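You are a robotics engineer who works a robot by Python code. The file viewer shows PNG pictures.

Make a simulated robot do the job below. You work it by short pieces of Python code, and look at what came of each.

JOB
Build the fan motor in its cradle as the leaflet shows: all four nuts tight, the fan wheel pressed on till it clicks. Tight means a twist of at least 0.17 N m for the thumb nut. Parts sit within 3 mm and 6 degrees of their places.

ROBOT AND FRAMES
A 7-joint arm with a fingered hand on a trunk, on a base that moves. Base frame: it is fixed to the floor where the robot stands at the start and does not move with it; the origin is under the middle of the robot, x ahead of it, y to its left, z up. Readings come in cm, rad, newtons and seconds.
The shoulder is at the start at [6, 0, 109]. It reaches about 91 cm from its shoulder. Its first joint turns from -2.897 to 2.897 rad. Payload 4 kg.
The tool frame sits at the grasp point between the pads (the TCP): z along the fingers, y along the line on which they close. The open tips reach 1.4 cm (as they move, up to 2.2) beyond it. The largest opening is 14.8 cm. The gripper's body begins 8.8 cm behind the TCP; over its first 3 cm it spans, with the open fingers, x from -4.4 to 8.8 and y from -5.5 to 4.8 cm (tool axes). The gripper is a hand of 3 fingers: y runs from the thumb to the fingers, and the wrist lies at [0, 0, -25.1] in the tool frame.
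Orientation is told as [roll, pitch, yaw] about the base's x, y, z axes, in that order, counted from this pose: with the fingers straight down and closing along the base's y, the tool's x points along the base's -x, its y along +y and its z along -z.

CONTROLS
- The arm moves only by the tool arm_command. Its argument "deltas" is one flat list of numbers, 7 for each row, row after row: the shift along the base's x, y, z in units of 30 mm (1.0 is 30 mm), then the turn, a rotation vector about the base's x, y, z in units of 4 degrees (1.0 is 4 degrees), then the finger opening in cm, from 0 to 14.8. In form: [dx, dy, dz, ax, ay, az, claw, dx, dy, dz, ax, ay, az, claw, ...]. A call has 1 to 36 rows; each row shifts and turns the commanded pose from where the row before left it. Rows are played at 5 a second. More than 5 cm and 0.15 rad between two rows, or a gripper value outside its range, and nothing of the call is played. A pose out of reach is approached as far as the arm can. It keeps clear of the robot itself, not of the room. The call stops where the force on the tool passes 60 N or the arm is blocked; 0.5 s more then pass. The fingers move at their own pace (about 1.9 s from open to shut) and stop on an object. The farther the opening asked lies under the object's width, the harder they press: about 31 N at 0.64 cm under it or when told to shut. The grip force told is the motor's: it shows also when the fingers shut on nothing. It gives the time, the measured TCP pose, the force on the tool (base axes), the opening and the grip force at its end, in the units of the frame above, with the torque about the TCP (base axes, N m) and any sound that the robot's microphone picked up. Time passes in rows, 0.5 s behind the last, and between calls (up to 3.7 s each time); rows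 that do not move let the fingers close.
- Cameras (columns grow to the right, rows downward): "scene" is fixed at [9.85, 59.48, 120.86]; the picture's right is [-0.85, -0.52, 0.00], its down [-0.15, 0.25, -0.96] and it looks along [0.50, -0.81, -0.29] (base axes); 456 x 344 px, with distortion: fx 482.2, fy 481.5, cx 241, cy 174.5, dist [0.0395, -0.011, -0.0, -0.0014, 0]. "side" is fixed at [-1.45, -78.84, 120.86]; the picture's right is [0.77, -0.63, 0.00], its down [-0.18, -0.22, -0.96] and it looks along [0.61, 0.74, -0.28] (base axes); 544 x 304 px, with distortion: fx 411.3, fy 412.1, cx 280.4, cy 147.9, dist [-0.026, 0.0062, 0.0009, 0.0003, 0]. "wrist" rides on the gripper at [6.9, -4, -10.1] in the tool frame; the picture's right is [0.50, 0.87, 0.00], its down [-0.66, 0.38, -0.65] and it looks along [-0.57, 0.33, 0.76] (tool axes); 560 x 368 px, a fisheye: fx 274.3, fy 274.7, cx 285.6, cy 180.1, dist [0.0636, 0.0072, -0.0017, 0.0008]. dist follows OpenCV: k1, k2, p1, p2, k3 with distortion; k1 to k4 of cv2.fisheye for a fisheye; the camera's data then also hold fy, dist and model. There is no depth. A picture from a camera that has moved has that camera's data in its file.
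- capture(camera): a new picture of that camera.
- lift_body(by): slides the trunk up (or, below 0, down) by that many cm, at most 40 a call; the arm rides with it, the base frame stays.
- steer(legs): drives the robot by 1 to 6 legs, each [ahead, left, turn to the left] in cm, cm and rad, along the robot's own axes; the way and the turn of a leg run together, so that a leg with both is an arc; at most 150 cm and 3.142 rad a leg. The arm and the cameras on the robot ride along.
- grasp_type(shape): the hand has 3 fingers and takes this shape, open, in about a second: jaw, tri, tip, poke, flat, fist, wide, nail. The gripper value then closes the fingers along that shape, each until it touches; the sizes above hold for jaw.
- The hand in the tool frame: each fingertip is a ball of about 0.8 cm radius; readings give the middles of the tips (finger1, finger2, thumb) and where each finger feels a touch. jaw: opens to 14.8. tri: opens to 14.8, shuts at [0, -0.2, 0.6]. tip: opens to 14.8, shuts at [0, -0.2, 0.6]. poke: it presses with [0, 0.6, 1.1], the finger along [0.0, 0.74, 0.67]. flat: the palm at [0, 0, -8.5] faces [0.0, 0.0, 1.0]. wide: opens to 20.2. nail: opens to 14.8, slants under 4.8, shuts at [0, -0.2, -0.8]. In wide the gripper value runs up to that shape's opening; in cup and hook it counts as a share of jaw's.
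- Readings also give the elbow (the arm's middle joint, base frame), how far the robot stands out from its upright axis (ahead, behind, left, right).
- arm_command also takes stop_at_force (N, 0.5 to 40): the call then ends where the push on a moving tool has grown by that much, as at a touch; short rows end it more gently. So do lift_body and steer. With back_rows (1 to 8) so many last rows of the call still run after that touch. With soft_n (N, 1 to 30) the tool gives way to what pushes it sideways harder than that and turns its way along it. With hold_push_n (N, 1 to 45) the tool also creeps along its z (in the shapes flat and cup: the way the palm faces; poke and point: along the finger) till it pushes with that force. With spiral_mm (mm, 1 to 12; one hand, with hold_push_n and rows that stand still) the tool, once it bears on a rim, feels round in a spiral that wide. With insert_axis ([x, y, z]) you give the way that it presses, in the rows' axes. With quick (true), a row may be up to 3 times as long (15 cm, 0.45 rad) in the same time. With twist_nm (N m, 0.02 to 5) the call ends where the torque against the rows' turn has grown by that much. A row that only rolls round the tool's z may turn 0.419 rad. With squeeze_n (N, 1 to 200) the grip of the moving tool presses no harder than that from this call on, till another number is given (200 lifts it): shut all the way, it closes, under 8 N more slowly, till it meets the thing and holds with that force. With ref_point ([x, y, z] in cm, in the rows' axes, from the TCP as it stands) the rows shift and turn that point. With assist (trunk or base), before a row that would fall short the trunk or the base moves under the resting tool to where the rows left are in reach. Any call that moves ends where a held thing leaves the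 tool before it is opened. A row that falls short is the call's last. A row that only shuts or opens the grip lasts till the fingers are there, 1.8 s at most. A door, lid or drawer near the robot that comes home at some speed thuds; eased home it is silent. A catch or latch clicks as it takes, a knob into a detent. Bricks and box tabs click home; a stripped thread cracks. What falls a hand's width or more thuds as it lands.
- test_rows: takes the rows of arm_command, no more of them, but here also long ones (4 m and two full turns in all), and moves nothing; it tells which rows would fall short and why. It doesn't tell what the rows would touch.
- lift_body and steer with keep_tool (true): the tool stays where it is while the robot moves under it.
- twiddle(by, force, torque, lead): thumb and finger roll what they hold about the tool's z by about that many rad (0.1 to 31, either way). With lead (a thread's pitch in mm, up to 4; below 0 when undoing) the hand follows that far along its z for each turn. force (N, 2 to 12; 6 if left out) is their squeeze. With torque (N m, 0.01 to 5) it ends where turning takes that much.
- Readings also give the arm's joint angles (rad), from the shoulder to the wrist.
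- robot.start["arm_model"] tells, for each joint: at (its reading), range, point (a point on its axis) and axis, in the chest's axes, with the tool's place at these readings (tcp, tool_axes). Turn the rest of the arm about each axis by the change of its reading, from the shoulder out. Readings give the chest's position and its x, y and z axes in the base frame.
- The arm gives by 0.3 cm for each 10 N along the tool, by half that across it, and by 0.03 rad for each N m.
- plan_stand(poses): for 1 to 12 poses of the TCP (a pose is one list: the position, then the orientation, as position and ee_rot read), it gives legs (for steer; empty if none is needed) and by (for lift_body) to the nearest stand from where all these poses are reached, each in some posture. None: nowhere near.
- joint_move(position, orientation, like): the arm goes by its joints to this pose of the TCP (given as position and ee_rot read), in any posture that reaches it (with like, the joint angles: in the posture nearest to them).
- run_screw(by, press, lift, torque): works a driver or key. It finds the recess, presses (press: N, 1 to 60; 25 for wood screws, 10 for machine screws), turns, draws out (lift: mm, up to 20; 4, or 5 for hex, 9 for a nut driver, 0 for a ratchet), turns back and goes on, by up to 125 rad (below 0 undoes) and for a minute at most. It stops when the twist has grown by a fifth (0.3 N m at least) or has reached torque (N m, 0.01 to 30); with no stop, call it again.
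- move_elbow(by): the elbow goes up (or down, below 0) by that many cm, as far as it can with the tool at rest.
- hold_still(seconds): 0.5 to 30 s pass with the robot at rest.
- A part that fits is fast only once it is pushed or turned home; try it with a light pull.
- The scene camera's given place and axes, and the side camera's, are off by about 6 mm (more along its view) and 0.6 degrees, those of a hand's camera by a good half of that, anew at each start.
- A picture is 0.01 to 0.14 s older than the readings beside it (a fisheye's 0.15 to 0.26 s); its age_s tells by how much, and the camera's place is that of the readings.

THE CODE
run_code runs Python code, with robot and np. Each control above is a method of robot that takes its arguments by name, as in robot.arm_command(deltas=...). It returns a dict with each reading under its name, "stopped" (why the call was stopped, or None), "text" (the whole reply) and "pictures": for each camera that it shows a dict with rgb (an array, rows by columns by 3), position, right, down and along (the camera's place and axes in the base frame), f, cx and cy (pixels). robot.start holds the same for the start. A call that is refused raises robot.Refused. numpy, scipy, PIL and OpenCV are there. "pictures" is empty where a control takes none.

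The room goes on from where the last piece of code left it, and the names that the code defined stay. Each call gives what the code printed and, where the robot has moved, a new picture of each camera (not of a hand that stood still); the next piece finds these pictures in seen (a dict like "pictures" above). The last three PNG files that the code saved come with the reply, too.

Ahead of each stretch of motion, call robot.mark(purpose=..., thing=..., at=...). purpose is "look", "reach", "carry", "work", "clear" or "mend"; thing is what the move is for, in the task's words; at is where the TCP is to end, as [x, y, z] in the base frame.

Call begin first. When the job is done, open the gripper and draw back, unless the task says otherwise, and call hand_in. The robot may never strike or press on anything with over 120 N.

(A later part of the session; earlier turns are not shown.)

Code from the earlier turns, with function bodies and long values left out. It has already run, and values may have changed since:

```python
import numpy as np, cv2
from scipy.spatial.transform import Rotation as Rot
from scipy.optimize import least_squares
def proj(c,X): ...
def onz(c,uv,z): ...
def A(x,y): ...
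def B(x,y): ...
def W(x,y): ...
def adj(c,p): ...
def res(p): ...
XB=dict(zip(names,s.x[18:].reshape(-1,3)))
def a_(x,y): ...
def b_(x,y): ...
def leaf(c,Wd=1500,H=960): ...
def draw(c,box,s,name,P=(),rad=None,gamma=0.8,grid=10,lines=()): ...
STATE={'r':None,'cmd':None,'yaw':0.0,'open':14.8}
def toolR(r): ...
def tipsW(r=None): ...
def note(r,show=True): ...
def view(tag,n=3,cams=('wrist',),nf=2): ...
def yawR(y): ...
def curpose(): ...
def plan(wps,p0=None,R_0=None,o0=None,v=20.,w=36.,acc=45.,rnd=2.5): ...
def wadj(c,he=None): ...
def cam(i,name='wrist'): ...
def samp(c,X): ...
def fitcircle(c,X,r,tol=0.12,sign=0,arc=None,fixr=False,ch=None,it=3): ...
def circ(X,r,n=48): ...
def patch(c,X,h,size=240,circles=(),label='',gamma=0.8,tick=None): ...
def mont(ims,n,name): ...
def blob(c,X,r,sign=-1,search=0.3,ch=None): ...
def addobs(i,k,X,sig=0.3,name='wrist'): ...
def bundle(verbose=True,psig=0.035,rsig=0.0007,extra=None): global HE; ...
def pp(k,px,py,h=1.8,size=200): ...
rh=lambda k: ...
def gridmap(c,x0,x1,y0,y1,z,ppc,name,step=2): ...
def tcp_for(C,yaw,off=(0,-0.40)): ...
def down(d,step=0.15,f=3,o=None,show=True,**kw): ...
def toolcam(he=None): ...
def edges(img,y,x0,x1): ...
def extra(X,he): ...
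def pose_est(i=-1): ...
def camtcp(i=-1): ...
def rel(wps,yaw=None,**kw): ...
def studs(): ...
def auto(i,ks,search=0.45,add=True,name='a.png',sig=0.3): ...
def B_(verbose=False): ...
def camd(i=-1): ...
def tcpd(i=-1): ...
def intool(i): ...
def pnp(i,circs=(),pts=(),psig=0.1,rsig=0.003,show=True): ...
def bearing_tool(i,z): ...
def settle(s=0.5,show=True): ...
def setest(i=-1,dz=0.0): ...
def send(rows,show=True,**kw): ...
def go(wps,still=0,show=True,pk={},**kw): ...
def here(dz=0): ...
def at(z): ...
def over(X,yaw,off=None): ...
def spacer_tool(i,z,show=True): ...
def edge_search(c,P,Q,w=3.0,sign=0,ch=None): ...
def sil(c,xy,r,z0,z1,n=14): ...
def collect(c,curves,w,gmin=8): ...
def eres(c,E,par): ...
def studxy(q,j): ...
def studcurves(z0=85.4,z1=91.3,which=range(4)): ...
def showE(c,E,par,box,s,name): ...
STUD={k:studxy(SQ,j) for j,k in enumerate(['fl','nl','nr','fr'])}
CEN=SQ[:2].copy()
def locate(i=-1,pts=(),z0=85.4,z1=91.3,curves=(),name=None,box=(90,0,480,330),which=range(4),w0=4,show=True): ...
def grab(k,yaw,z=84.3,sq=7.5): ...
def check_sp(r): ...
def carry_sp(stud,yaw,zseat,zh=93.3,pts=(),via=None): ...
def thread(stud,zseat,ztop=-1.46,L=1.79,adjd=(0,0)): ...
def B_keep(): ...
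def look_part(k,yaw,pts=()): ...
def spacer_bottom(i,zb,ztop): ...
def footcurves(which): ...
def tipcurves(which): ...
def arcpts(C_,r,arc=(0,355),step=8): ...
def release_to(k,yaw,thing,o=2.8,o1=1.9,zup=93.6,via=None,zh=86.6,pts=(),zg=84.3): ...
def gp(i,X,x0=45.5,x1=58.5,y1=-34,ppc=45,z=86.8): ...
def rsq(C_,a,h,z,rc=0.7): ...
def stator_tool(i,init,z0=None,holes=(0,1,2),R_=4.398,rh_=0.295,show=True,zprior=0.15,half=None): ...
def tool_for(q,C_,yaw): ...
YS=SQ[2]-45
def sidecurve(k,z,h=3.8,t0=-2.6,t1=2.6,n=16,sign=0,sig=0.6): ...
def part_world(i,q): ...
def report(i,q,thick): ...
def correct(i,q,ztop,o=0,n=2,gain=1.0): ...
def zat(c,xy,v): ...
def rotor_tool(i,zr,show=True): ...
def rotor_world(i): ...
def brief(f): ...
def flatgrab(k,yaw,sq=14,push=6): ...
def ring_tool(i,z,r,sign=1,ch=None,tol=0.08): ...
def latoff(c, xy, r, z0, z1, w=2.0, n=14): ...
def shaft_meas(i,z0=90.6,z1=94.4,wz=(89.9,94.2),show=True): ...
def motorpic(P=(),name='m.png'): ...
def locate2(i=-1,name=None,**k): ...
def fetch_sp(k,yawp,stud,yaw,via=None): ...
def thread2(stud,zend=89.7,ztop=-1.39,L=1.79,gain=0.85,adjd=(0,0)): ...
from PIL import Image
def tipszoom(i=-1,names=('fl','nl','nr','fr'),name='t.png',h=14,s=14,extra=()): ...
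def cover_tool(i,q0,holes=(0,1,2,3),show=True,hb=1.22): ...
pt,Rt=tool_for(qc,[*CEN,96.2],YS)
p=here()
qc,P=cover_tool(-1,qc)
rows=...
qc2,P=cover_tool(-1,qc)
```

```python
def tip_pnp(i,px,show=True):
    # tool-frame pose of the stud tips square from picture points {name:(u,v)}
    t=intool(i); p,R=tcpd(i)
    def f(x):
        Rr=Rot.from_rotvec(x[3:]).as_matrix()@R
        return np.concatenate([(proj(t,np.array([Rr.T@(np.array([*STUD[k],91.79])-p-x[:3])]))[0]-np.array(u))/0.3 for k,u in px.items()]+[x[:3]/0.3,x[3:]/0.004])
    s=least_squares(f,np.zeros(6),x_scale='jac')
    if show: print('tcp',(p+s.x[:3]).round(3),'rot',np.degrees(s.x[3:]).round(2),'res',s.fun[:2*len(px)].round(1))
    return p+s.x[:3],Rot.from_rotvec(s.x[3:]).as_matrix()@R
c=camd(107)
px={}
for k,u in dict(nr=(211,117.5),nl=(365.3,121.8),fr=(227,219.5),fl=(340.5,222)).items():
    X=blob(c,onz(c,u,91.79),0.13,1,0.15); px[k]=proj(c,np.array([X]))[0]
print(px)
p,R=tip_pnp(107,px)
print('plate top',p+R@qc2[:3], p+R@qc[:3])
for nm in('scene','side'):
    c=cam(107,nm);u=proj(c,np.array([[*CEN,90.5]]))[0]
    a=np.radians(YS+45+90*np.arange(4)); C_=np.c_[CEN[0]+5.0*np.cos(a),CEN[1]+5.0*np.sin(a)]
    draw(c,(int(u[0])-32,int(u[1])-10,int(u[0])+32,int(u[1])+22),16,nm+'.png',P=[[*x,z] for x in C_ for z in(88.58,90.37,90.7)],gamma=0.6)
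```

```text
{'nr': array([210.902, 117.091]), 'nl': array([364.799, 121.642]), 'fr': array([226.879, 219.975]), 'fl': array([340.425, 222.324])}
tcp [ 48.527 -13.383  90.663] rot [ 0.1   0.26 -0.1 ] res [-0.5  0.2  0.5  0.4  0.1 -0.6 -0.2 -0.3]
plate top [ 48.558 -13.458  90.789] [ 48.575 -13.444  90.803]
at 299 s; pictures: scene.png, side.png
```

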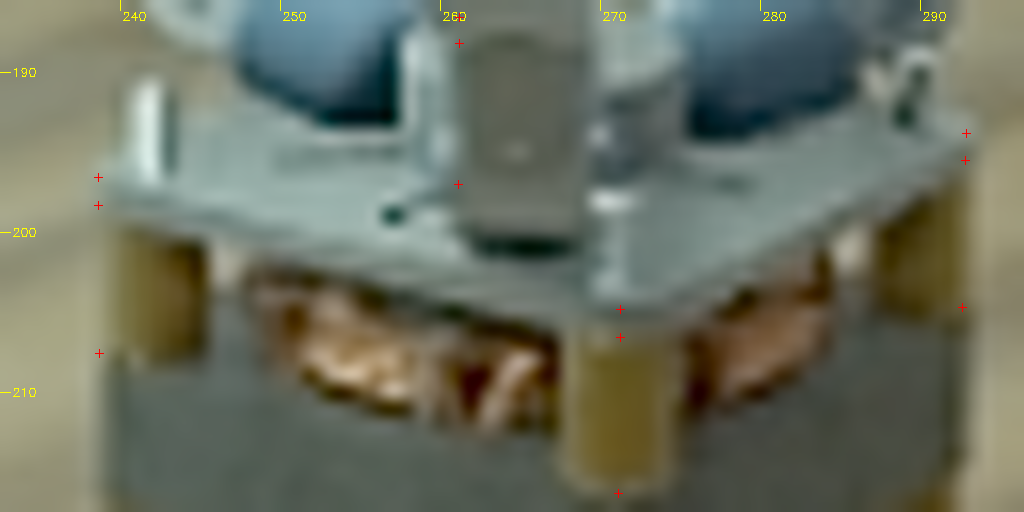

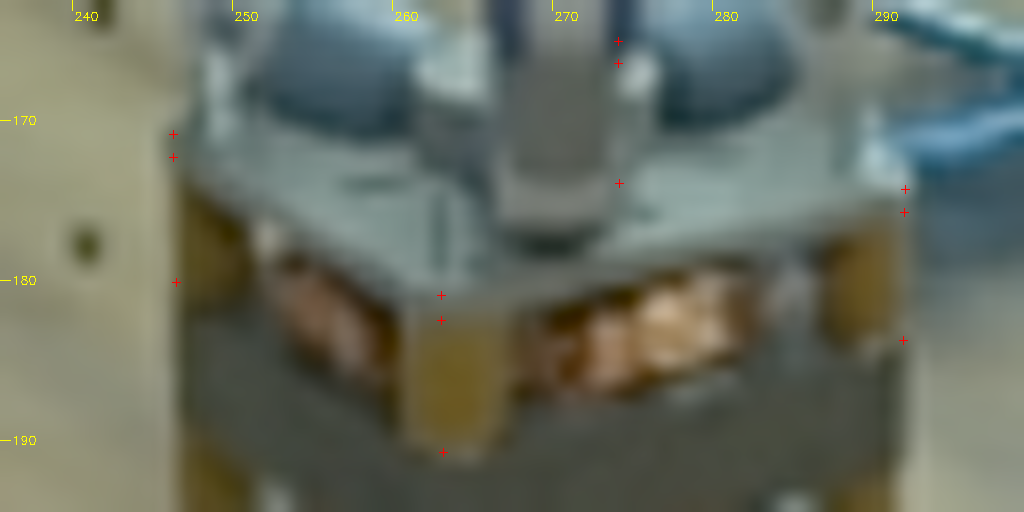

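```python
robot.mark(purpose='work',thing='cover',at=[48.5,-13.4,90.5])
r=send([[0]*7]*5,hold_push_n=10)
view('cover pressed',4,cams=('wrist','side','scene'))
qc3,P=cover_tool(-1,qc2)
c=camd(-1);px2={}
for k,u in px.items():
    X=blob(c,onz(c,u,91.79),0.13,1,0.2); px2[k]=proj(c,np.array([X]))[0]
print(px2)
p,R=tip_pnp(-1,px2); print('plate top',p+R@qc3[:3])
draw(camd(-1),(190,60,380,240),5,'a.png')
```

```text
t: 300.2 | position: [48.55, -13.32, 90.7] | ee_rot: [0.004, -0.006, -0.597] | force: [-0.4, -0.5, 8.9] | mean force: [-0.2, -0.18, 7.77] | ft_torque: [-0.01, 0.01, 0.0] | opening: 2.77 | gripper_force: 13.3 | shape: nail | fingertips: [[1.8, 0.9, -0.97], [-1.81, 0.86, -0.87], [-0.03, -2.13, -0.93]] | touch: [[1.34, 0.84, -0.17], [-1.38, 0.66, -0.23], [-0.1, -1.68, -0.25]] | joints allow a turn about the tool's z of: [5.061, -2.967]
view 108 cover pressed
cover -1 [-0.067 -0.036 -0.143] deg [  0.21   0.25 -28.49] n [18, 18, 18, 14, 22] med 0.69
{'nr': array([210.88 , 117.636]), 'nl': array([364.839, 122.178]), 'fr': array([226.973, 220.033]), 'fl': array([340.434, 222.538])}
tcp [ 48.512 -13.384  90.658] rot [ 0.06  0.21 -0.12] res [-0.4  0.1  0.5  0.4  0.1 -0.4 -0.3 -0.4]
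plate top [ 48.547 -13.452  90.8  ]
at 300 s; pictures: scene, wrist, side, a.png
```

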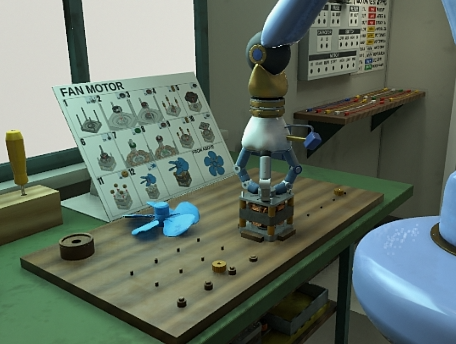

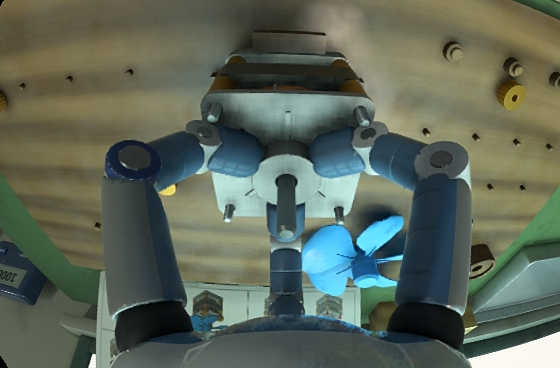

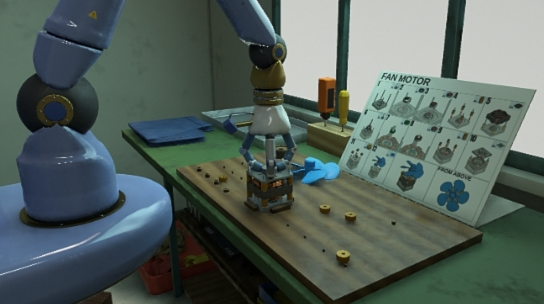

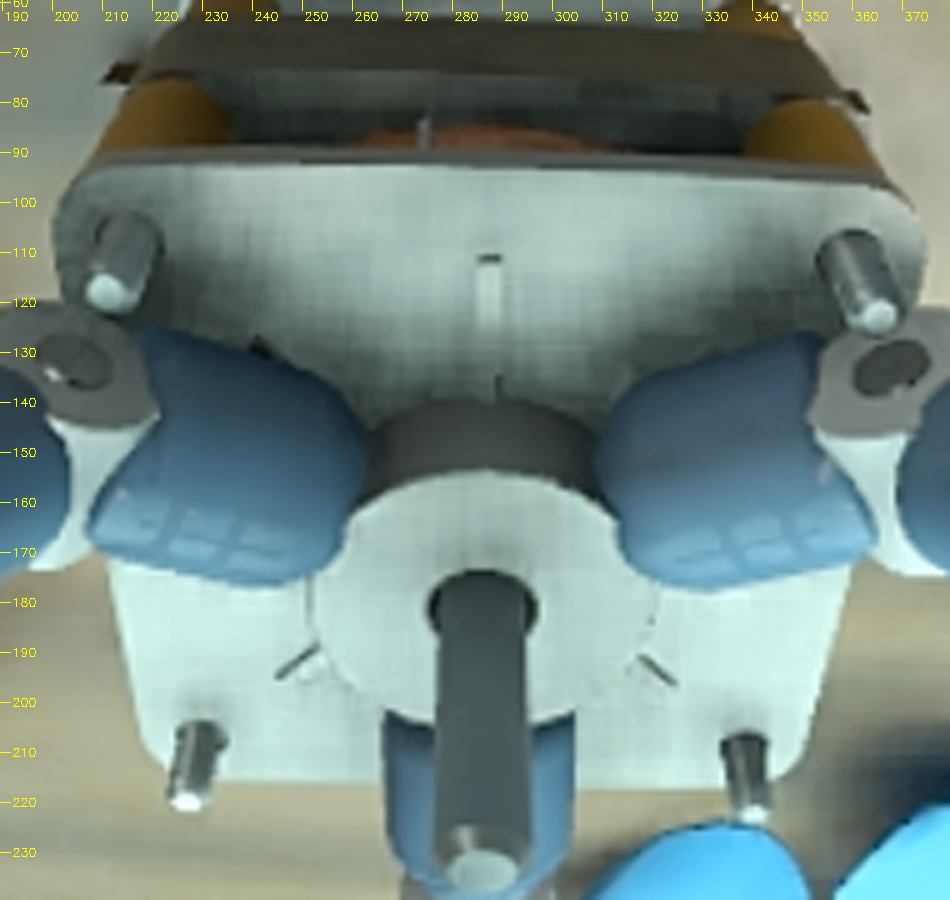

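```python
c=camd(75); draw(c,(0,160,330,340),4,'a.png',gamma=1.0)
ims=[]
for i,box in((99,(278,110,304,155)),(94,(278,110,304,155)),(80,(210,185,240,240)),(74,(335,185,361,240))):
    draw(camd(i),box,14,'b.png',gamma=0.9); ims.append(np.array(Image.open('b.png').convert('RGB'))[:630])
Image.fromarray(np.concatenate(ims,1)).save('b.png')
c=camd(101); draw(c,(290,200,540,345),5,'c.png',gamma=1.0)
```

```text
at 300 s; pictures: a.png, b.png, c.png
```

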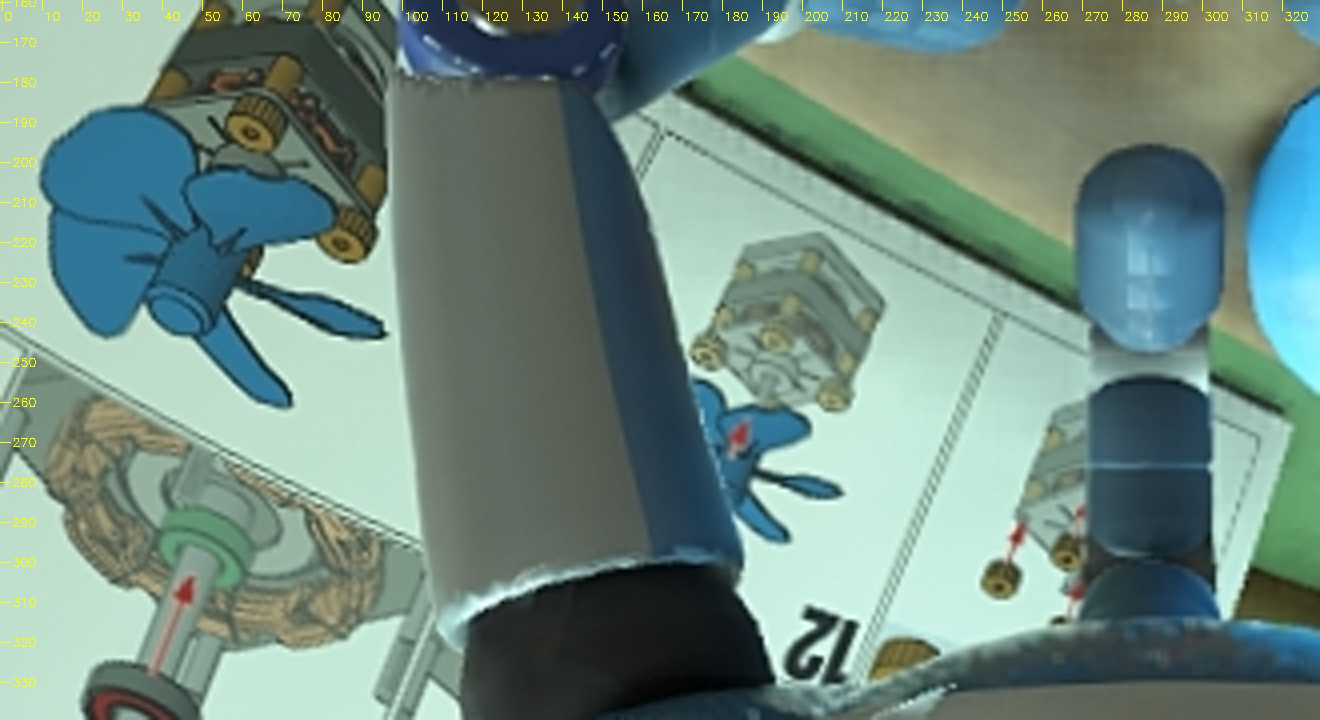

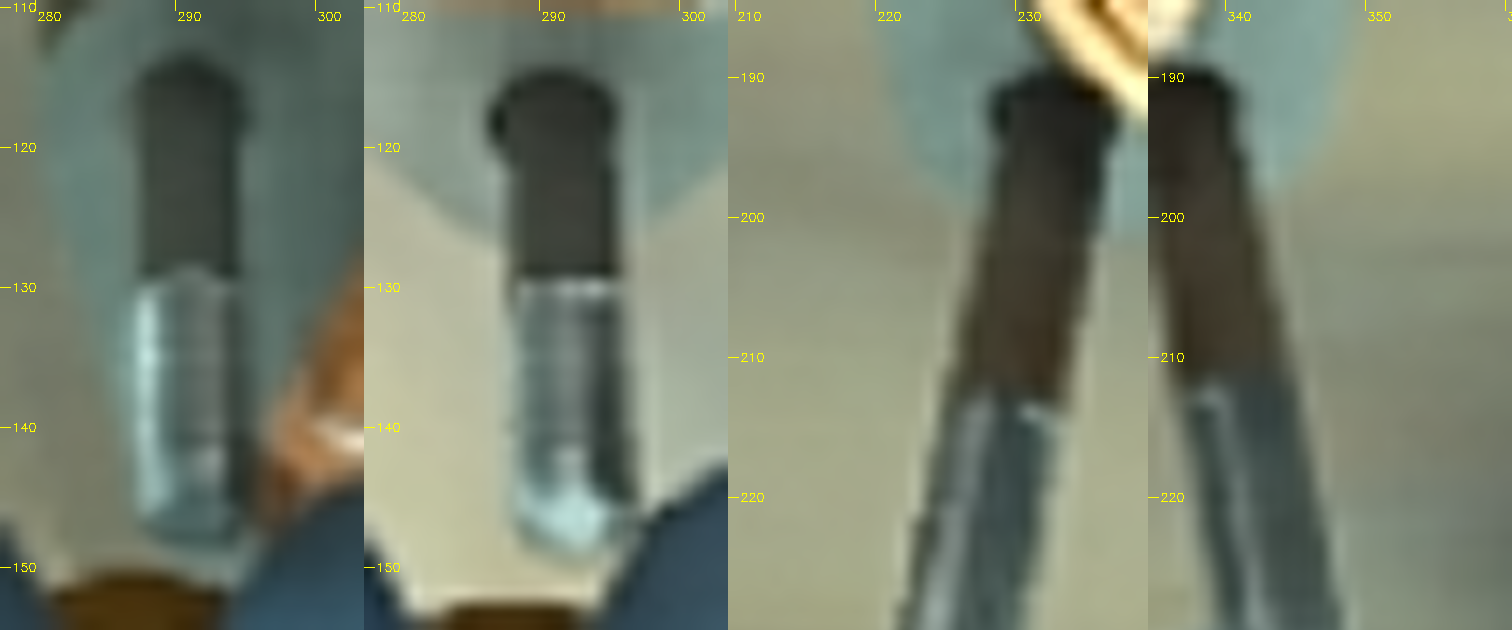

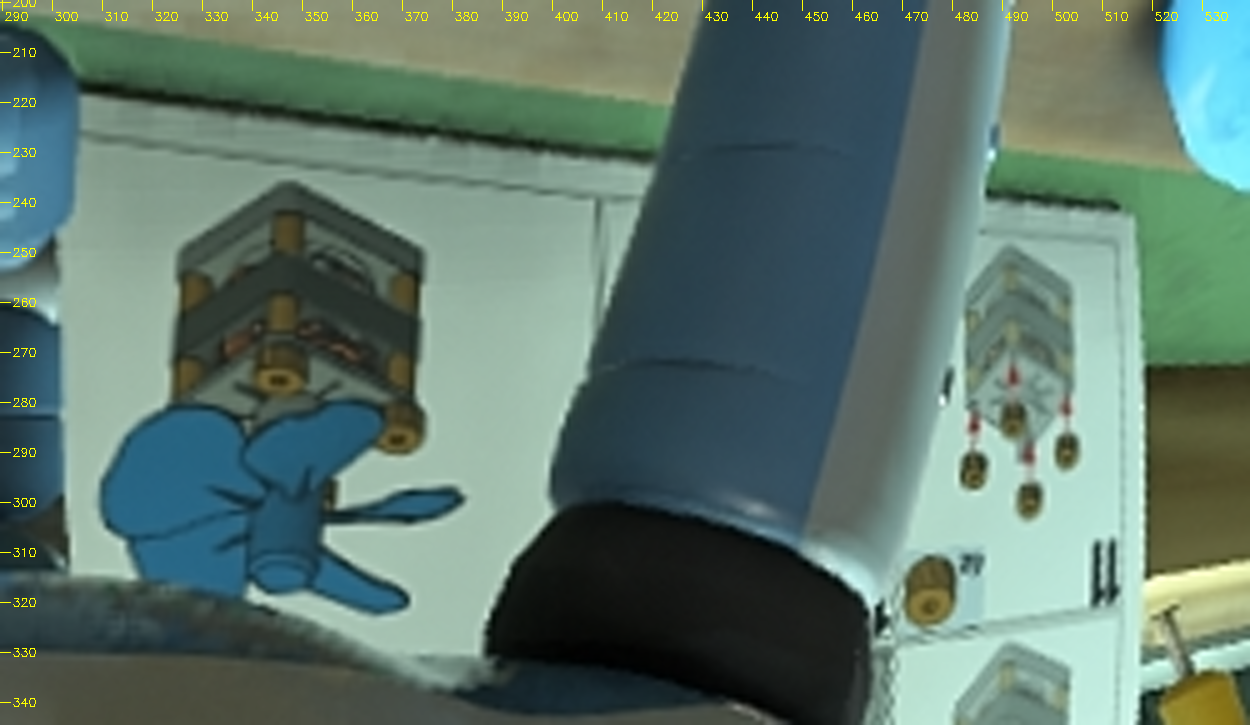

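```python
def leave_to(k,yaw,thing,o,o1,dz0=0.0,zup=96.6,via=None,zh=86.8,zg=84.0,look=True):
    b=XB[k]
    robot.mark(purpose='clear',thing=STATE.get('thing','part'),at=[float(x) for x in at(zup)])
    send([[0,0,dz0/3,0,0,0,o1],[0,0,0.1,0,0,0,o1]],False); STATE['open']=o
    robot.mark(purpose='reach',thing=thing,at=[float(b[0]),float(b[1]),zg]); STATE['thing']=thing
    p=here(); xy=over(b,yaw); dd=xy-p[:2]; L=np.linalg.norm(dd)
    if via is None: via=[*(p[:2]+dd*min(0.85,max(0.5,10/L))),zup]
    go([dict(p=at(zup+0.6),v=13,rnd=1.5),dict(p=via,yaw=yaw,v=22,rnd=3),dict(p=[*xy,zh+3.2],v=22,rnd=2),dict(p=[*xy,zh],v=8)],still=3)
    view('above '+k,3,cams=('wrist','side','scene'))
    if look: look_part(k,yaw)
STATE['est']=(np.array([48.51,-13.38,90.42]),STATE['est'][1]); STATE['thing']='cover'
leave_to('nut2',38.8,'thumb nut',3.6,3.6,dz0=0.25)
draw(camd(-1),(220,90,350,200),7,'a.png',P=[XB['nut2']])
motorpic([[*STUD[k],90.78] for k in STUD])
```

```text
t: 305.6 | position: [54.48, -24.63, 86.56] | ee_rot: [-0.005, 0.0, 0.666] | force: [-0.4, 0.0, 0.5] | mean force: [-0.07, 0.16, 0.01] | ft_torque: [0.03, 0.01, 0.02] | opening: 3.51 | gripper_force: 0.0 | shape: nail | fingertips: [[2.14, 1.34, -0.82], [-2.21, 1.31, -0.74], [0.07, -2.6, -0.7]] | joints allow a turn about the tool's z of: [6.283, -1.222]
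rows 22 err [ 0.08 -0.17 -0.24] rot err deg [-0.22 -0.18 -0.64]
view 109 above nut2
locate 109 [ 0.115 -0.067 -0.019 -0.001 -0.001 -0.   ] n 0 med None [array([-0., -0.])] tcp [ 54.539 -24.717  86.513] tilt [ 0.003 -0.004]
part [ 54.435 -24.37   85.102] 0.3058442970116309 [ 0.    -0.005  0.   ]
off [-0.143  0.252]
at 306 s; pictures: scene, wrist, side, a.png, m.png
```

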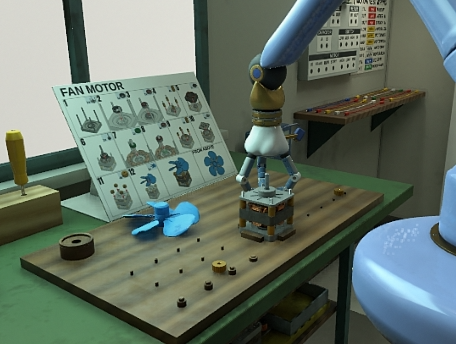

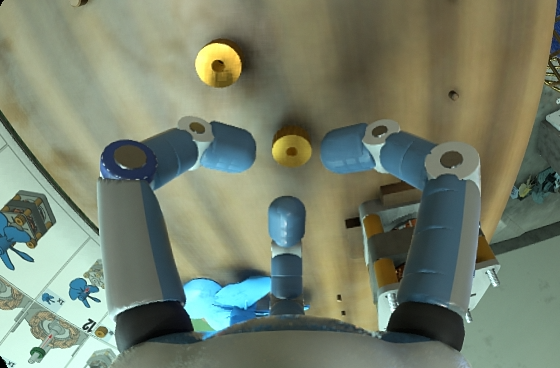

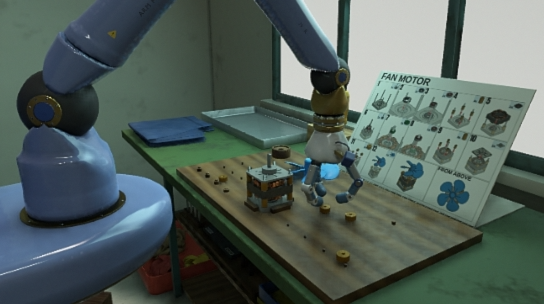

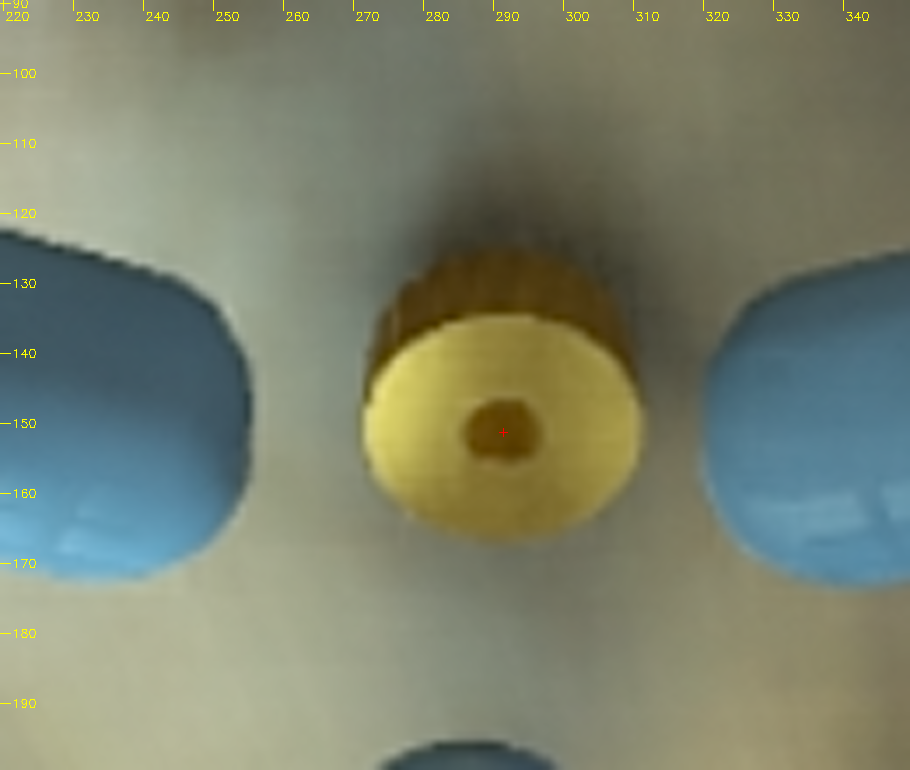

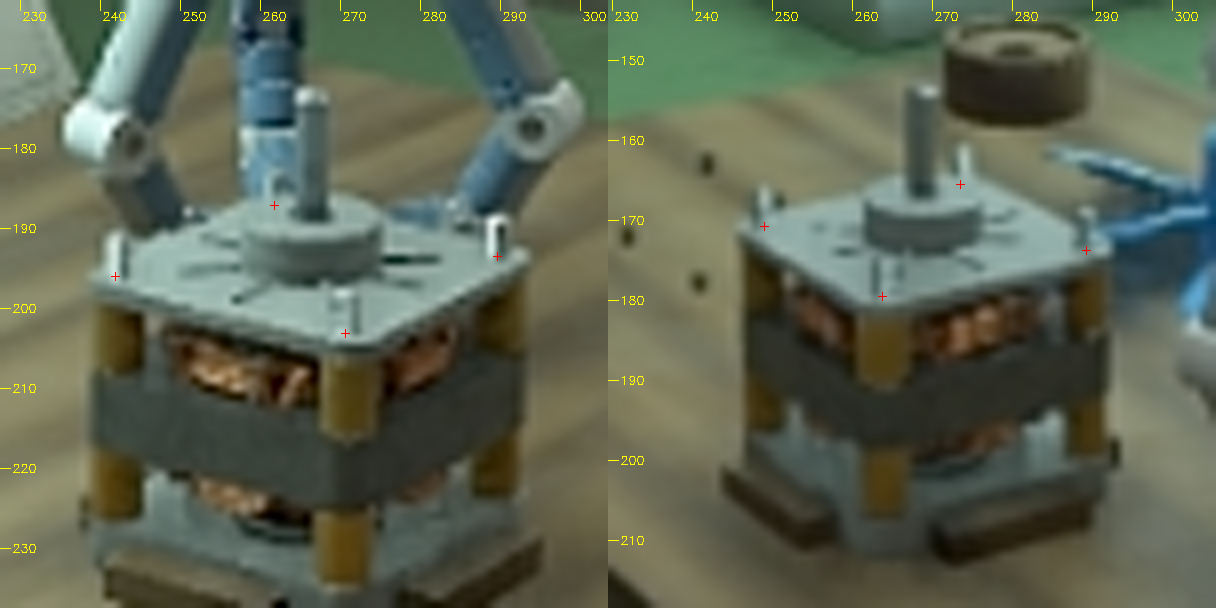

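```python
c=camd(109)
X,ro,e=fitcircle(c,XB['nut2'],1.14,0.12,-1); print('outer',X,ro,e)
for z in(83.8,83.9): print(z,fitcircle(c,[X[0],X[1],z],ro,0.15,1,arc=(200,290),fixr=True))
def nut_tool(i,z,show=True,ro=1.12):
    t=intool(i); X=blob(t,[-0.08,0.0,z],0.3,-1,0.4); X,rr,e=fitcircle(t,X,0.305,0.08,1)
    X2,r2,e2=fitcircle(t,X,ro,0.1,-1,arc=(-55,-5,65,115,185,235))
    if show: print('nut hole',X.round(3),round(rr,3),'outer',X2.round(3),round(r2,3),round(e2,3))
    return X,X2,r2
def nutgrab(k,yaw,z=83.9,sq=10):
    setest(); xy=over(XB[k],yaw,(-0.08,0.0)); o=STATE['open']
    go([dict(p=[*xy,z+1.5],yaw=yaw,v=4),dict(p=[*xy,z],v=3)],still=1,show=False,stop_at_force=3)
    r=send([[0]*7]*3,squeeze_n=sq)
    view(k+' shut',3)
    return r
r=nutgrab('nut2',38.8)
for z in(-1.2,-1.3,-1.4): nut_tool(-1,z,ro=ro)
draw(camd(-1),(220,110,350,230),7,'a.png')
```

```text
outer [ 54.438 -24.371  85.102] 1.0702538710195275 0.008177661523923407
83.8 (array([ 54.382, -24.271,  83.8  ]), np.float64(1.0702538710195275), 0.03797498927493792)
83.9 (array([ 54.336, -24.375,  83.9  ]), np.float64(1.0702538710195275), 0.05806603984945058)
t: 308.5 | position: [54.08, -24.41, 84.04] | ee_rot: [-0.002, 0.001, 0.684] | force: [-0.2, 1.0, 0.7] | mean force: [-0.04, -0.2, 0.22] | ft_torque: [0.01, 0.06, 0.0] | opening: 1.85 | gripper_force: 6.7 | shape: nail | fingertips: [[1.44, 0.86, -0.94], [-1.31, 0.84, -0.81], [-0.04, -1.78, -0.89]] | touch: [[0.91, 0.39, -0.86], [-0.9, 0.54, -0.79], [-0.01, -1.19, -0.89]] | joints allow a turn about the tool's z of: [6.283, -1.222]
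view 110 nut2 shut
nut hole [-0.077 -0.081 -1.2  ] 0.291 outer [-0.078 -0.05  -1.2  ] 1.066 0.008
nut hole [-0.003 -0.123 -1.3  ] 0.289 outer [-0.001 -0.093 -1.3  ] 1.054 0.007
nut hole [ 0.075 -0.167 -1.4  ] 0.285 outer [ 0.074 -0.136 -1.4  ] 1.044 0.006
at 309 s; pictures: scene, wrist, side, a.png
```

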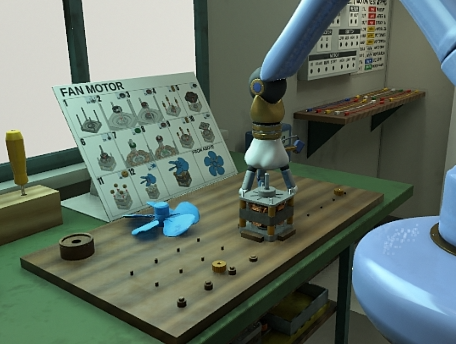

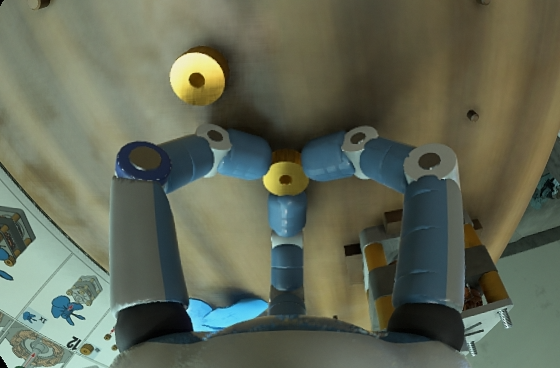

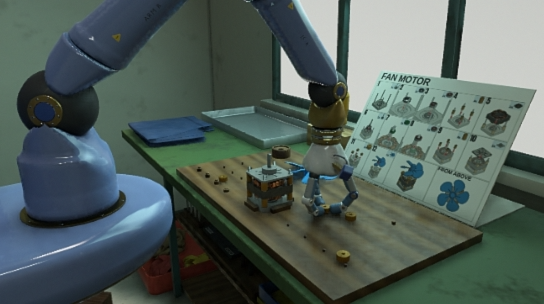

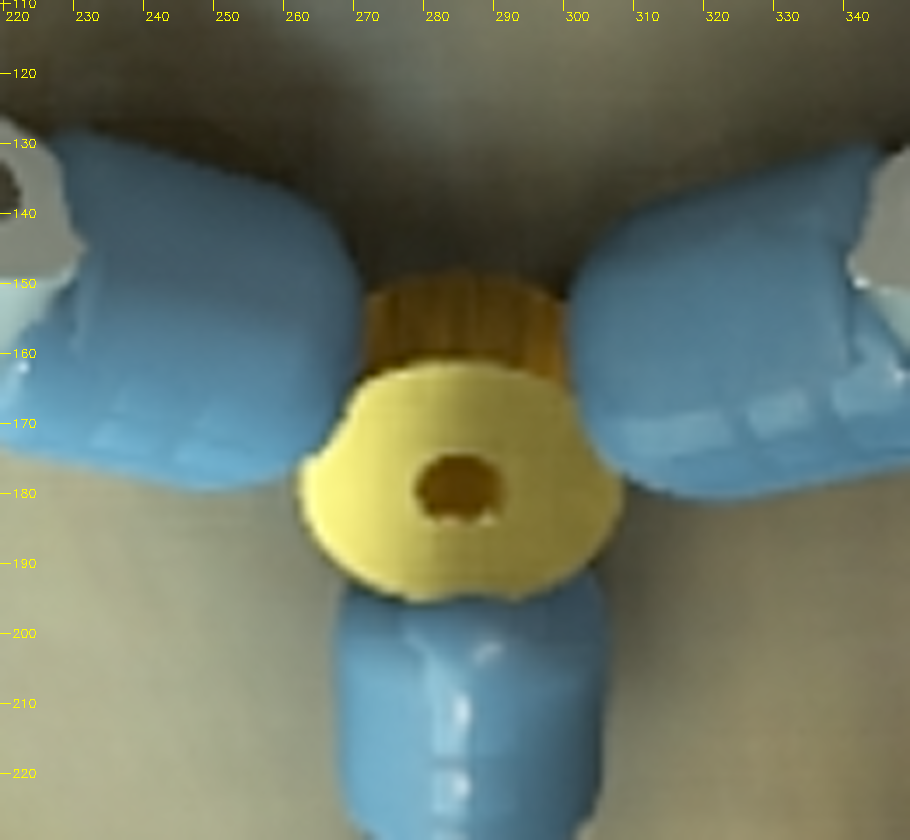

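```python
t=intool(110)
X,X2,r2=nut_tool(110,-1.17,ro=1.07)
for z in(-0.1,0.0,0.1): print(z,fitcircle(t,[X2[0],X2[1],z],1.07,0.15,1,arc=(-55,-5),fixr=True,it=1))
print(proj(t,np.array([[X2[0]+1.07*0.866,X2[1]-1.07*0.5,z] for z in(-1.17,-0.2,-0.1,0,0.1)])))
def carry_nut(stud,yaw,zh=92.8,via=None,ztr=94.3,off=(-0.09,-0.04)):
    robot.mark(purpose='carry',thing='thumb nut',at=[float(STUD[stud][0]),float(STUD[stud][1]),91.6])
    xy=over(STUD[stud],yaw,off); p=here(); dd=p[:2]-xy; L=np.linalg.norm(dd)
    if via is None: via=[*(xy+dd*min(0.85,9/L)),ztr+0.3]
    go([dict(p=at(86.0),v=6,rnd=0.8),dict(p=at(89.5),v=14),dict(p=via,v=20,rnd=3),dict(p=[*xy,ztr],yaw=yaw,v=18,rnd=1.0),dict(p=[*xy,zh],v=5)],still=3)
    view('nut over '+stud,4,cams=('wrist','side','scene'))
carry_nut('fr',38.8,via=[54.0,-23.4,94.6])
locate(-1,which=[],curves=studcurves(90.9,91.6,range(4)),name='b.png',box=(200,60,440,260))
nut_tool(-1,-1.17,ro=1.07)
tipszoom(-1,('fl','nr','fr'))
```

```text
nut hole [-0.1   -0.068 -1.17 ] 0.293 outer [-0.101 -0.037 -1.17 ] 1.07 0.008
-0.1 (array([-0.214, -0.361, -0.1  ]), 1.07, 0.05174516559717246)
0.0 (array([-0.107, -0.013,  0.   ]), 1.07, 0.0318160419491742)
0.1 (array([-0.186, -0.007,  0.1  ]), 1.07, 0.03598634669570988)
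[[285.617 161.14 ]
 [285.654 148.568]
 [285.658 147.358]
 [285.661 146.163]
 [285.665 144.984]]
t: 311.2 | position: [51.16, -16.74, 92.91] | ee_rot: [-0.002, 0.001, 0.684] | force: [0.0, -0.7, -0.6] | mean force: [0.19, 0.03, -0.21] | ft_torque: [-0.02, 0.03, 0.0] | opening: 1.86 | gripper_force: 6.3 | shape: nail | fingertips: [[1.41, 0.69, -0.88], [-1.42, 0.76, -0.94], [-0.04, -1.78, -0.89]] | touch: [[0.92, 0.45, -0.88], [-0.94, 0.53, -0.89], [-0.06, -1.22, -0.95]] | joints allow a turn about the tool's z of: [6.283, -1.571]
rows 13 err [-0.03  0.17  0.11] rot err deg [-0.13 -0.03  0.39]
view 111 nut over fr
locate 111 [ 0.089 -0.156  0.    -0.001 -0.001  0.001] n 97 med 0.56 [] tcp [ 51.222 -16.767  92.837] tilt [ 0.004 -0.003]
nut hole [-0.097 -0.073 -1.17 ] 0.289 outer [-0.109 -0.047 -1.17 ] 1.07 0.01
[308.5 224.1]
[402.7 126.7]
[285.5 149.4]
at 311 s; pictures: scene, wrist, side, b.png, t.png
```

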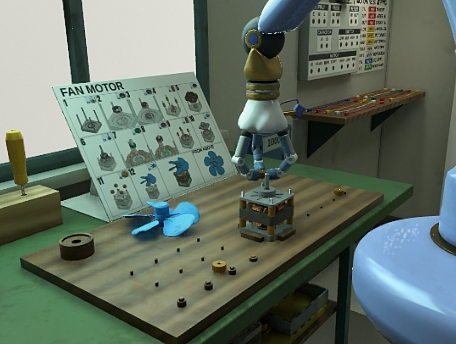

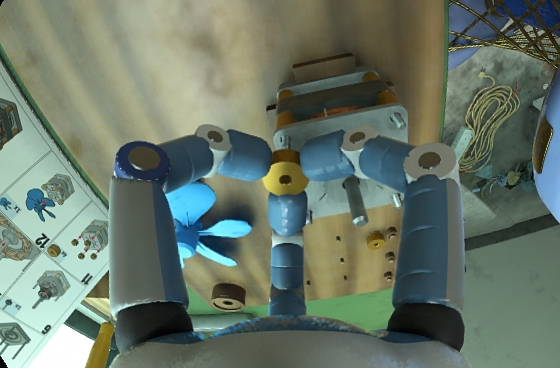

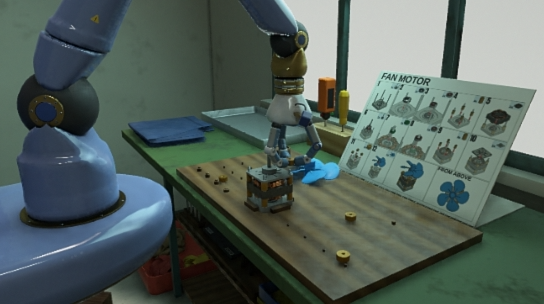

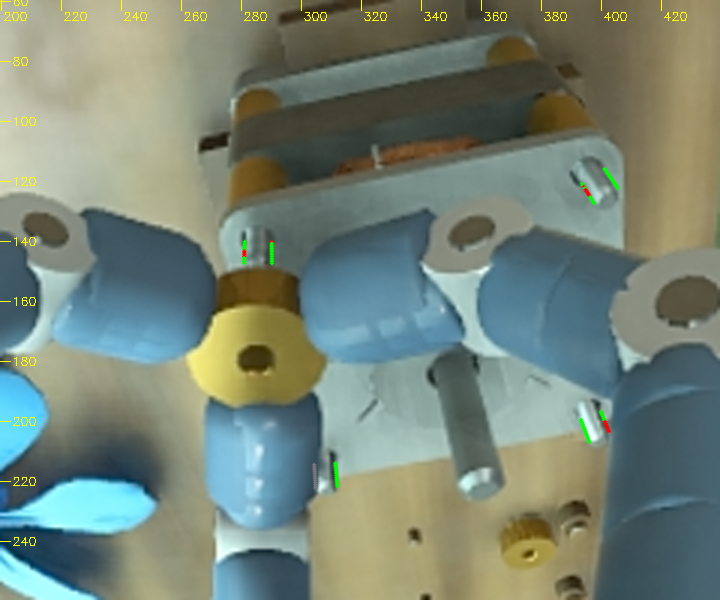

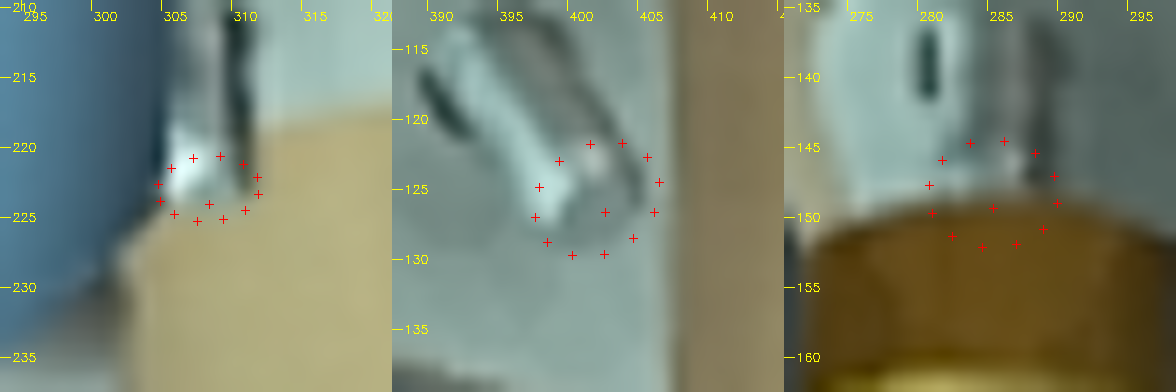

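```python
c=camd(109); X=XB['nut2']; d=np.array(c['position'][:2])-X[:2]; d/=np.linalg.norm(d)
print(proj(c,np.array([[*(X[:2]+1.07*d),z] for z in(85.1,84.2,84.1,84.0,83.9,83.8)])))
ims=[]
for c,X,s,h in((cam(109,'scene'),XB['nut1'],14,14),(cam(111,'side'),XB['nut3'],14,14),(cam(111,'side'),XB['nut4'],14,14)):
    u=proj(c,np.array([X]))[0]; d=np.array(c['position'][:2])-X[:2]; d/=np.linalg.norm(d)
    draw(c,(int(u[0])-h,int(u[1])-h+3,int(u[0])+h,int(u[1])+h+3),s,'a.png',P=[[*(X[:2]+1.07*d),z] for z in(85.1,84.1,83.8)],gamma=0.6)
    ims.append(np.array(Image.open('a.png').convert('RGB')))
Image.fromarray(np.concatenate(ims,1)).save('a.png')
ims=[]
for i,k in((111,'nut1'),(99,'nut1'),(84,'nut3'),(94,'nut2')):
    c=camd(i);X=XB[k];u=proj(c,np.array([X]))[0]; d=np.array(c['position'][:2])-X[:2]; d/=np.linalg.norm(d);h=18
    y0=max(int(u[1])-h-3,0)
    draw(c,(int(u[0])-h,y0,int(u[0])+h,y0+2*h),9,'b.png',P=[[*(X[:2]+1.07*d),z] for z in(85.1,84.1,83.8)],gamma=0.6)
    ims.append(np.array(Image.open('b.png').convert('RGB')))
Image.fromarray(np.concatenate(ims,1)).save('b.png')
c=cam(111,'side');u=proj(c,np.array([[*STUD['fr'],92.8]]))[0]
draw(c,(int(u[0])-20,int(u[1])-18,int(u[0])+20,int(u[1])+15),18,'c.png',P=[[*STUD['fr'],z] for z in(91.79,92.83,93.03,94.0)],gamma=0.6)
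```

```text
[[291.109 134.395]
 [290.941 125.775]
 [290.923 124.871]
 [290.905 123.976]
 [290.888 123.092]
 [290.871 122.217]]
at 311 s; pictures: a.png, b.png, c.png
```

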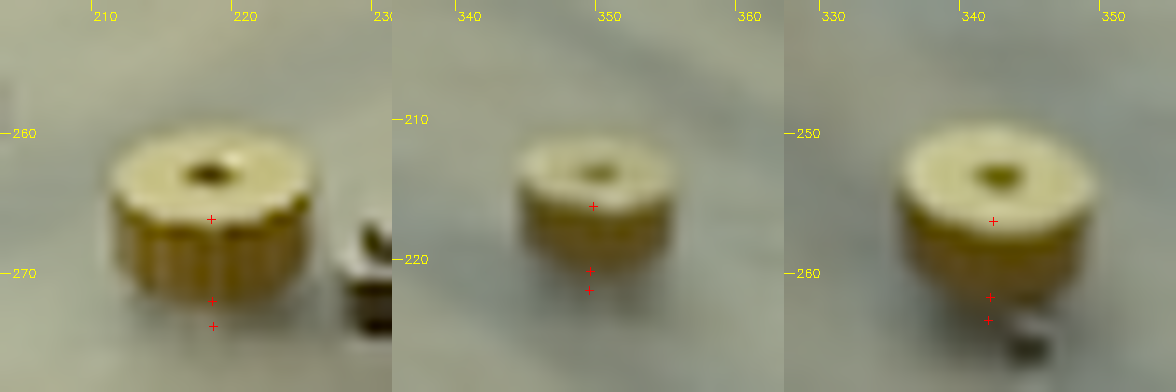

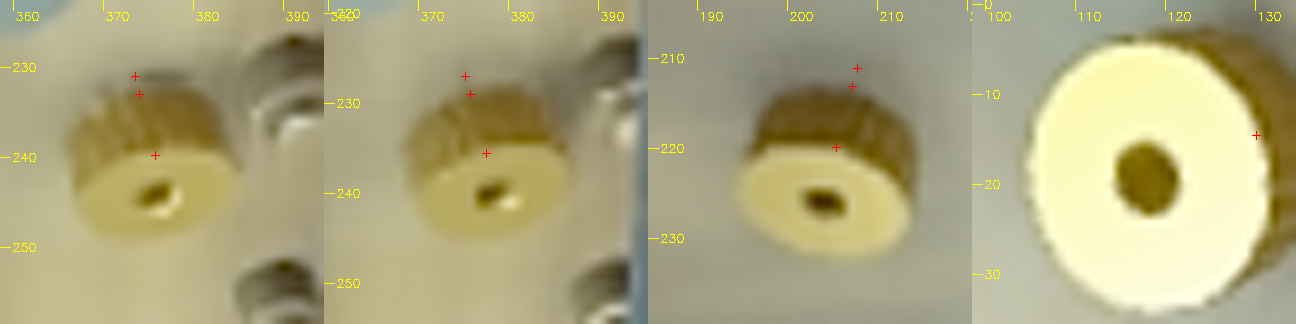

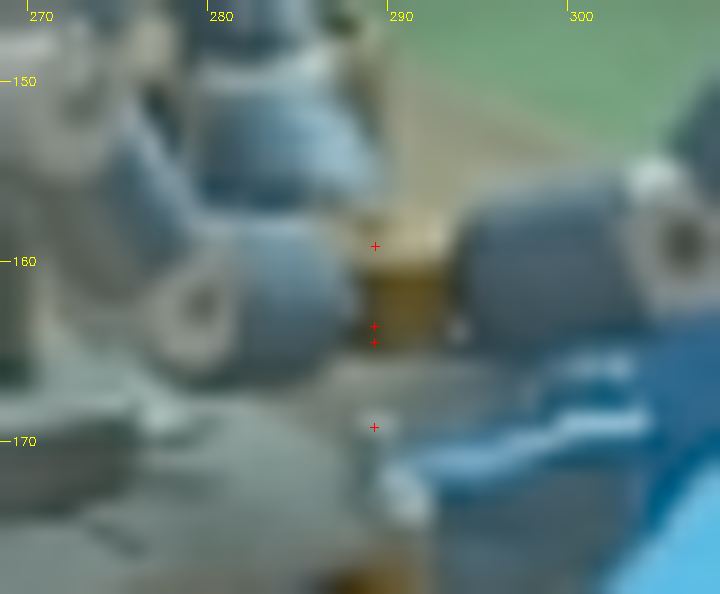

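```python
def nut_world(i,z=-1.17):
    X,X2,r2=nut_tool(i,z,False,ro=1.07); p,R=tcpd(i)
    Xb=np.array([X2[0],X2[1],z+1.3]); return p+R@Xb,X2,r2
W,X2,r2=nut_world(111); d=STUD['fr']-W[:2]; print(W,d)
d=d*0.85
rows=[[d[0]/3,d[1]/3,-0.35/3,0,0,0,0],[0,0,-0.35/3,0,0,0,0]]+[[0,0,-0.12/3,0,0,0,0]]*9
r=send(rows,stop_at_force=2.5)
view('nut on fr',4,cams=('wrist','side','scene'))
locate(-1,which=[],curves=studcurves(90.9,91.6,[0,1,2]),name='b.png',box=(200,60,440,260))
print(nut_world(-1))
draw(camd(-1),(220,110,350,230),7,'a.png')
```

```text
[ 51.336 -16.735  92.707] [-0.055 -0.151]
t: 314.0 | position: [51.1, -16.78, 91.21] | ee_rot: [-0.002, 0.001, 0.684] | force: [0.0, 0.3, -2.1] | ft_torque: [-0.01, -0.04, -0.02] | opening: 1.85 | gripper_force: 9.2 | shape: nail | fingertips: [[1.41, 0.69, -0.88], [-1.39, 0.71, -0.96], [-0.04, -1.78, -0.89]] | touch: [[0.93, 0.39, -0.82], [-0.87, 0.49, -0.89], [0.1, -1.12, -0.92]] | joints allow a turn about the tool's z of: [6.283, -1.396] | stopped in row 11: the force on the tool changed by as much as was asked; the commanded pose now lies on the row's line, as far along as the tool got
view 112 nut on fr
locate 112 [ 0.063 -0.039  0.    -0.    -0.001 -0.001] n 61 med 0.48 [] tcp [ 51.126 -16.949  91.103] tilt [ 0.003 -0.005]
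(array([ 51.259, -16.908,  90.973]), array([-0.129, -0.051, -1.17 ]), np.float64(1.073062713247413))
at 314 s; pictures: scene, wrist, side, b.png, a.png
```

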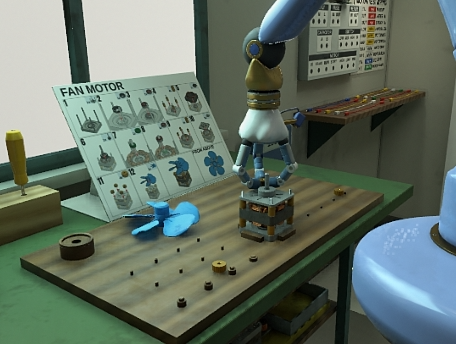

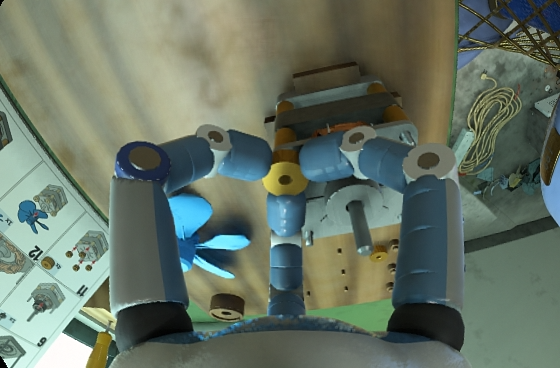

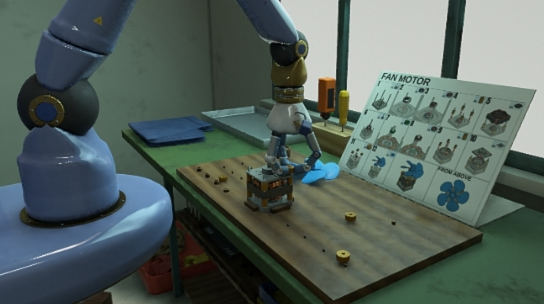

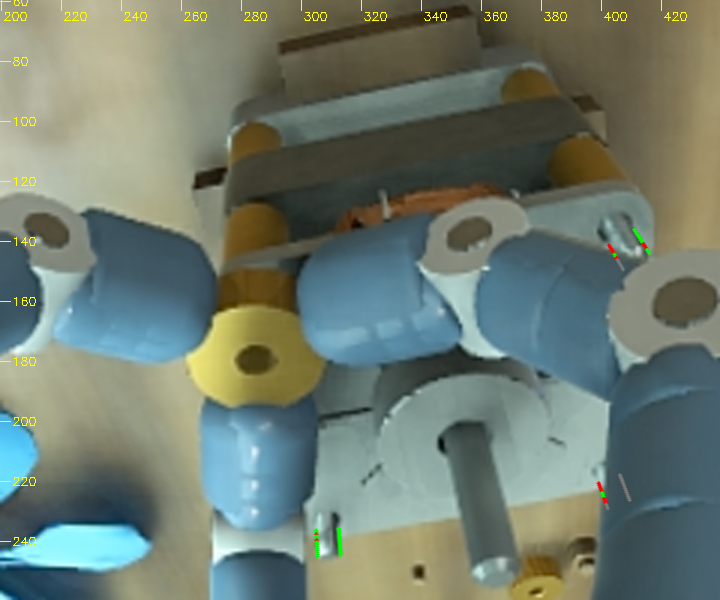

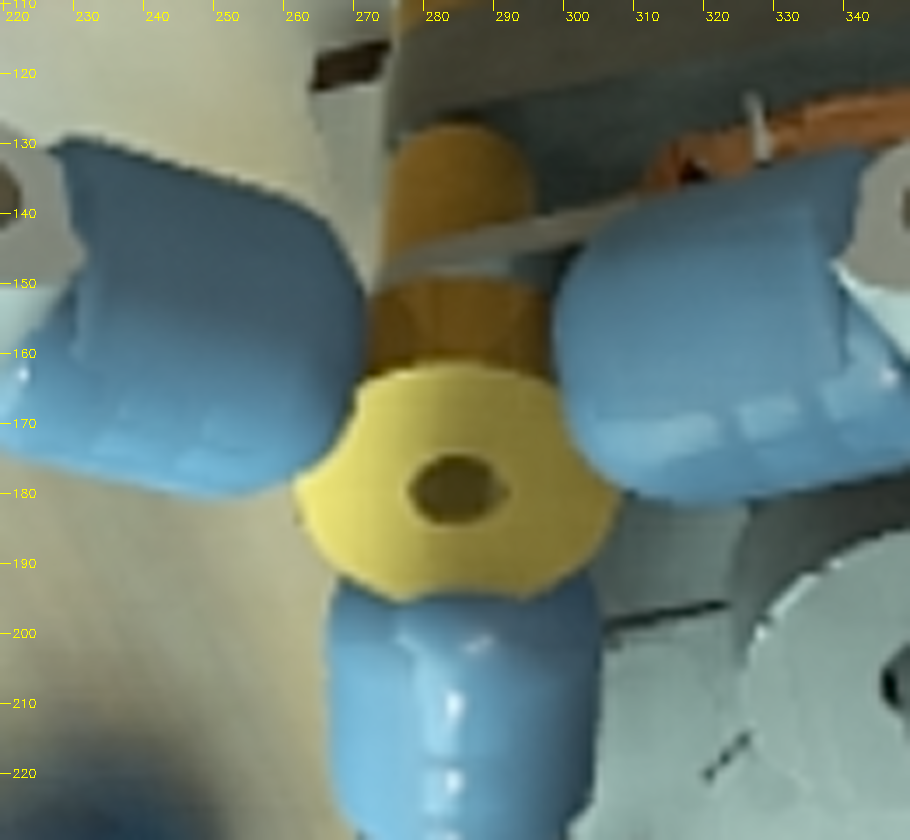

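```python
robot.mark(purpose='work',thing='thumb nut',at=[51.15,-16.93,90.9])
r=robot.twiddle(by=2.0,force=6,torque=0.08,lead=0.8); print(r['text'])
note(r,False)
view('twiddled',4,cams=('wrist','side','scene'))
draw(camd(-1),(200,100,370,250),6,'a.png')
```

```text
t: 329.6
position: [51.14, -16.83, 91.52]
ee_rot: [0.002, 0.006, -0.186]
force: [0.0, -1.0, 1.4]
mean force: [-0.48, -0.93, 0.44]
ft_torque: [0.04, 0.02, 0.02]
opening: 2.61
gripper_force: 0.1
shape: nail
fingertips: [[1.8, 0.87, -0.92], [-1.69, 0.96, -0.81], [-0.06, -2.19, -0.93]]
touch: [[2.41, 1.49, -0.42], -, -]
joint angles: [0.38, 0.41, 0.215, 2.019, -0.127, 0.733, -1.471]
elbow: [27.4, -14.24, 138.59]
trunk travel left (down, up): [-52.5, 6.5]
robot x, y, heading: [5.12, -8.81, -0.002]
stands out: [52.8, 33.7, 31.6, 31.7]
chest position: [5.39, -8.85, 109.04]
chest axes: [[1.0, 0.0, 0.0], [0.0, 1.0, 0.0001], [0.0, -0.0001, 1.0]]
fingers rolled: 1.449
strokes: 2
stopped: the twist at the wrist rose to the torque asked for
view 113 twiddled
at 330 s; pictures: scene, wrist, side, a.png
```

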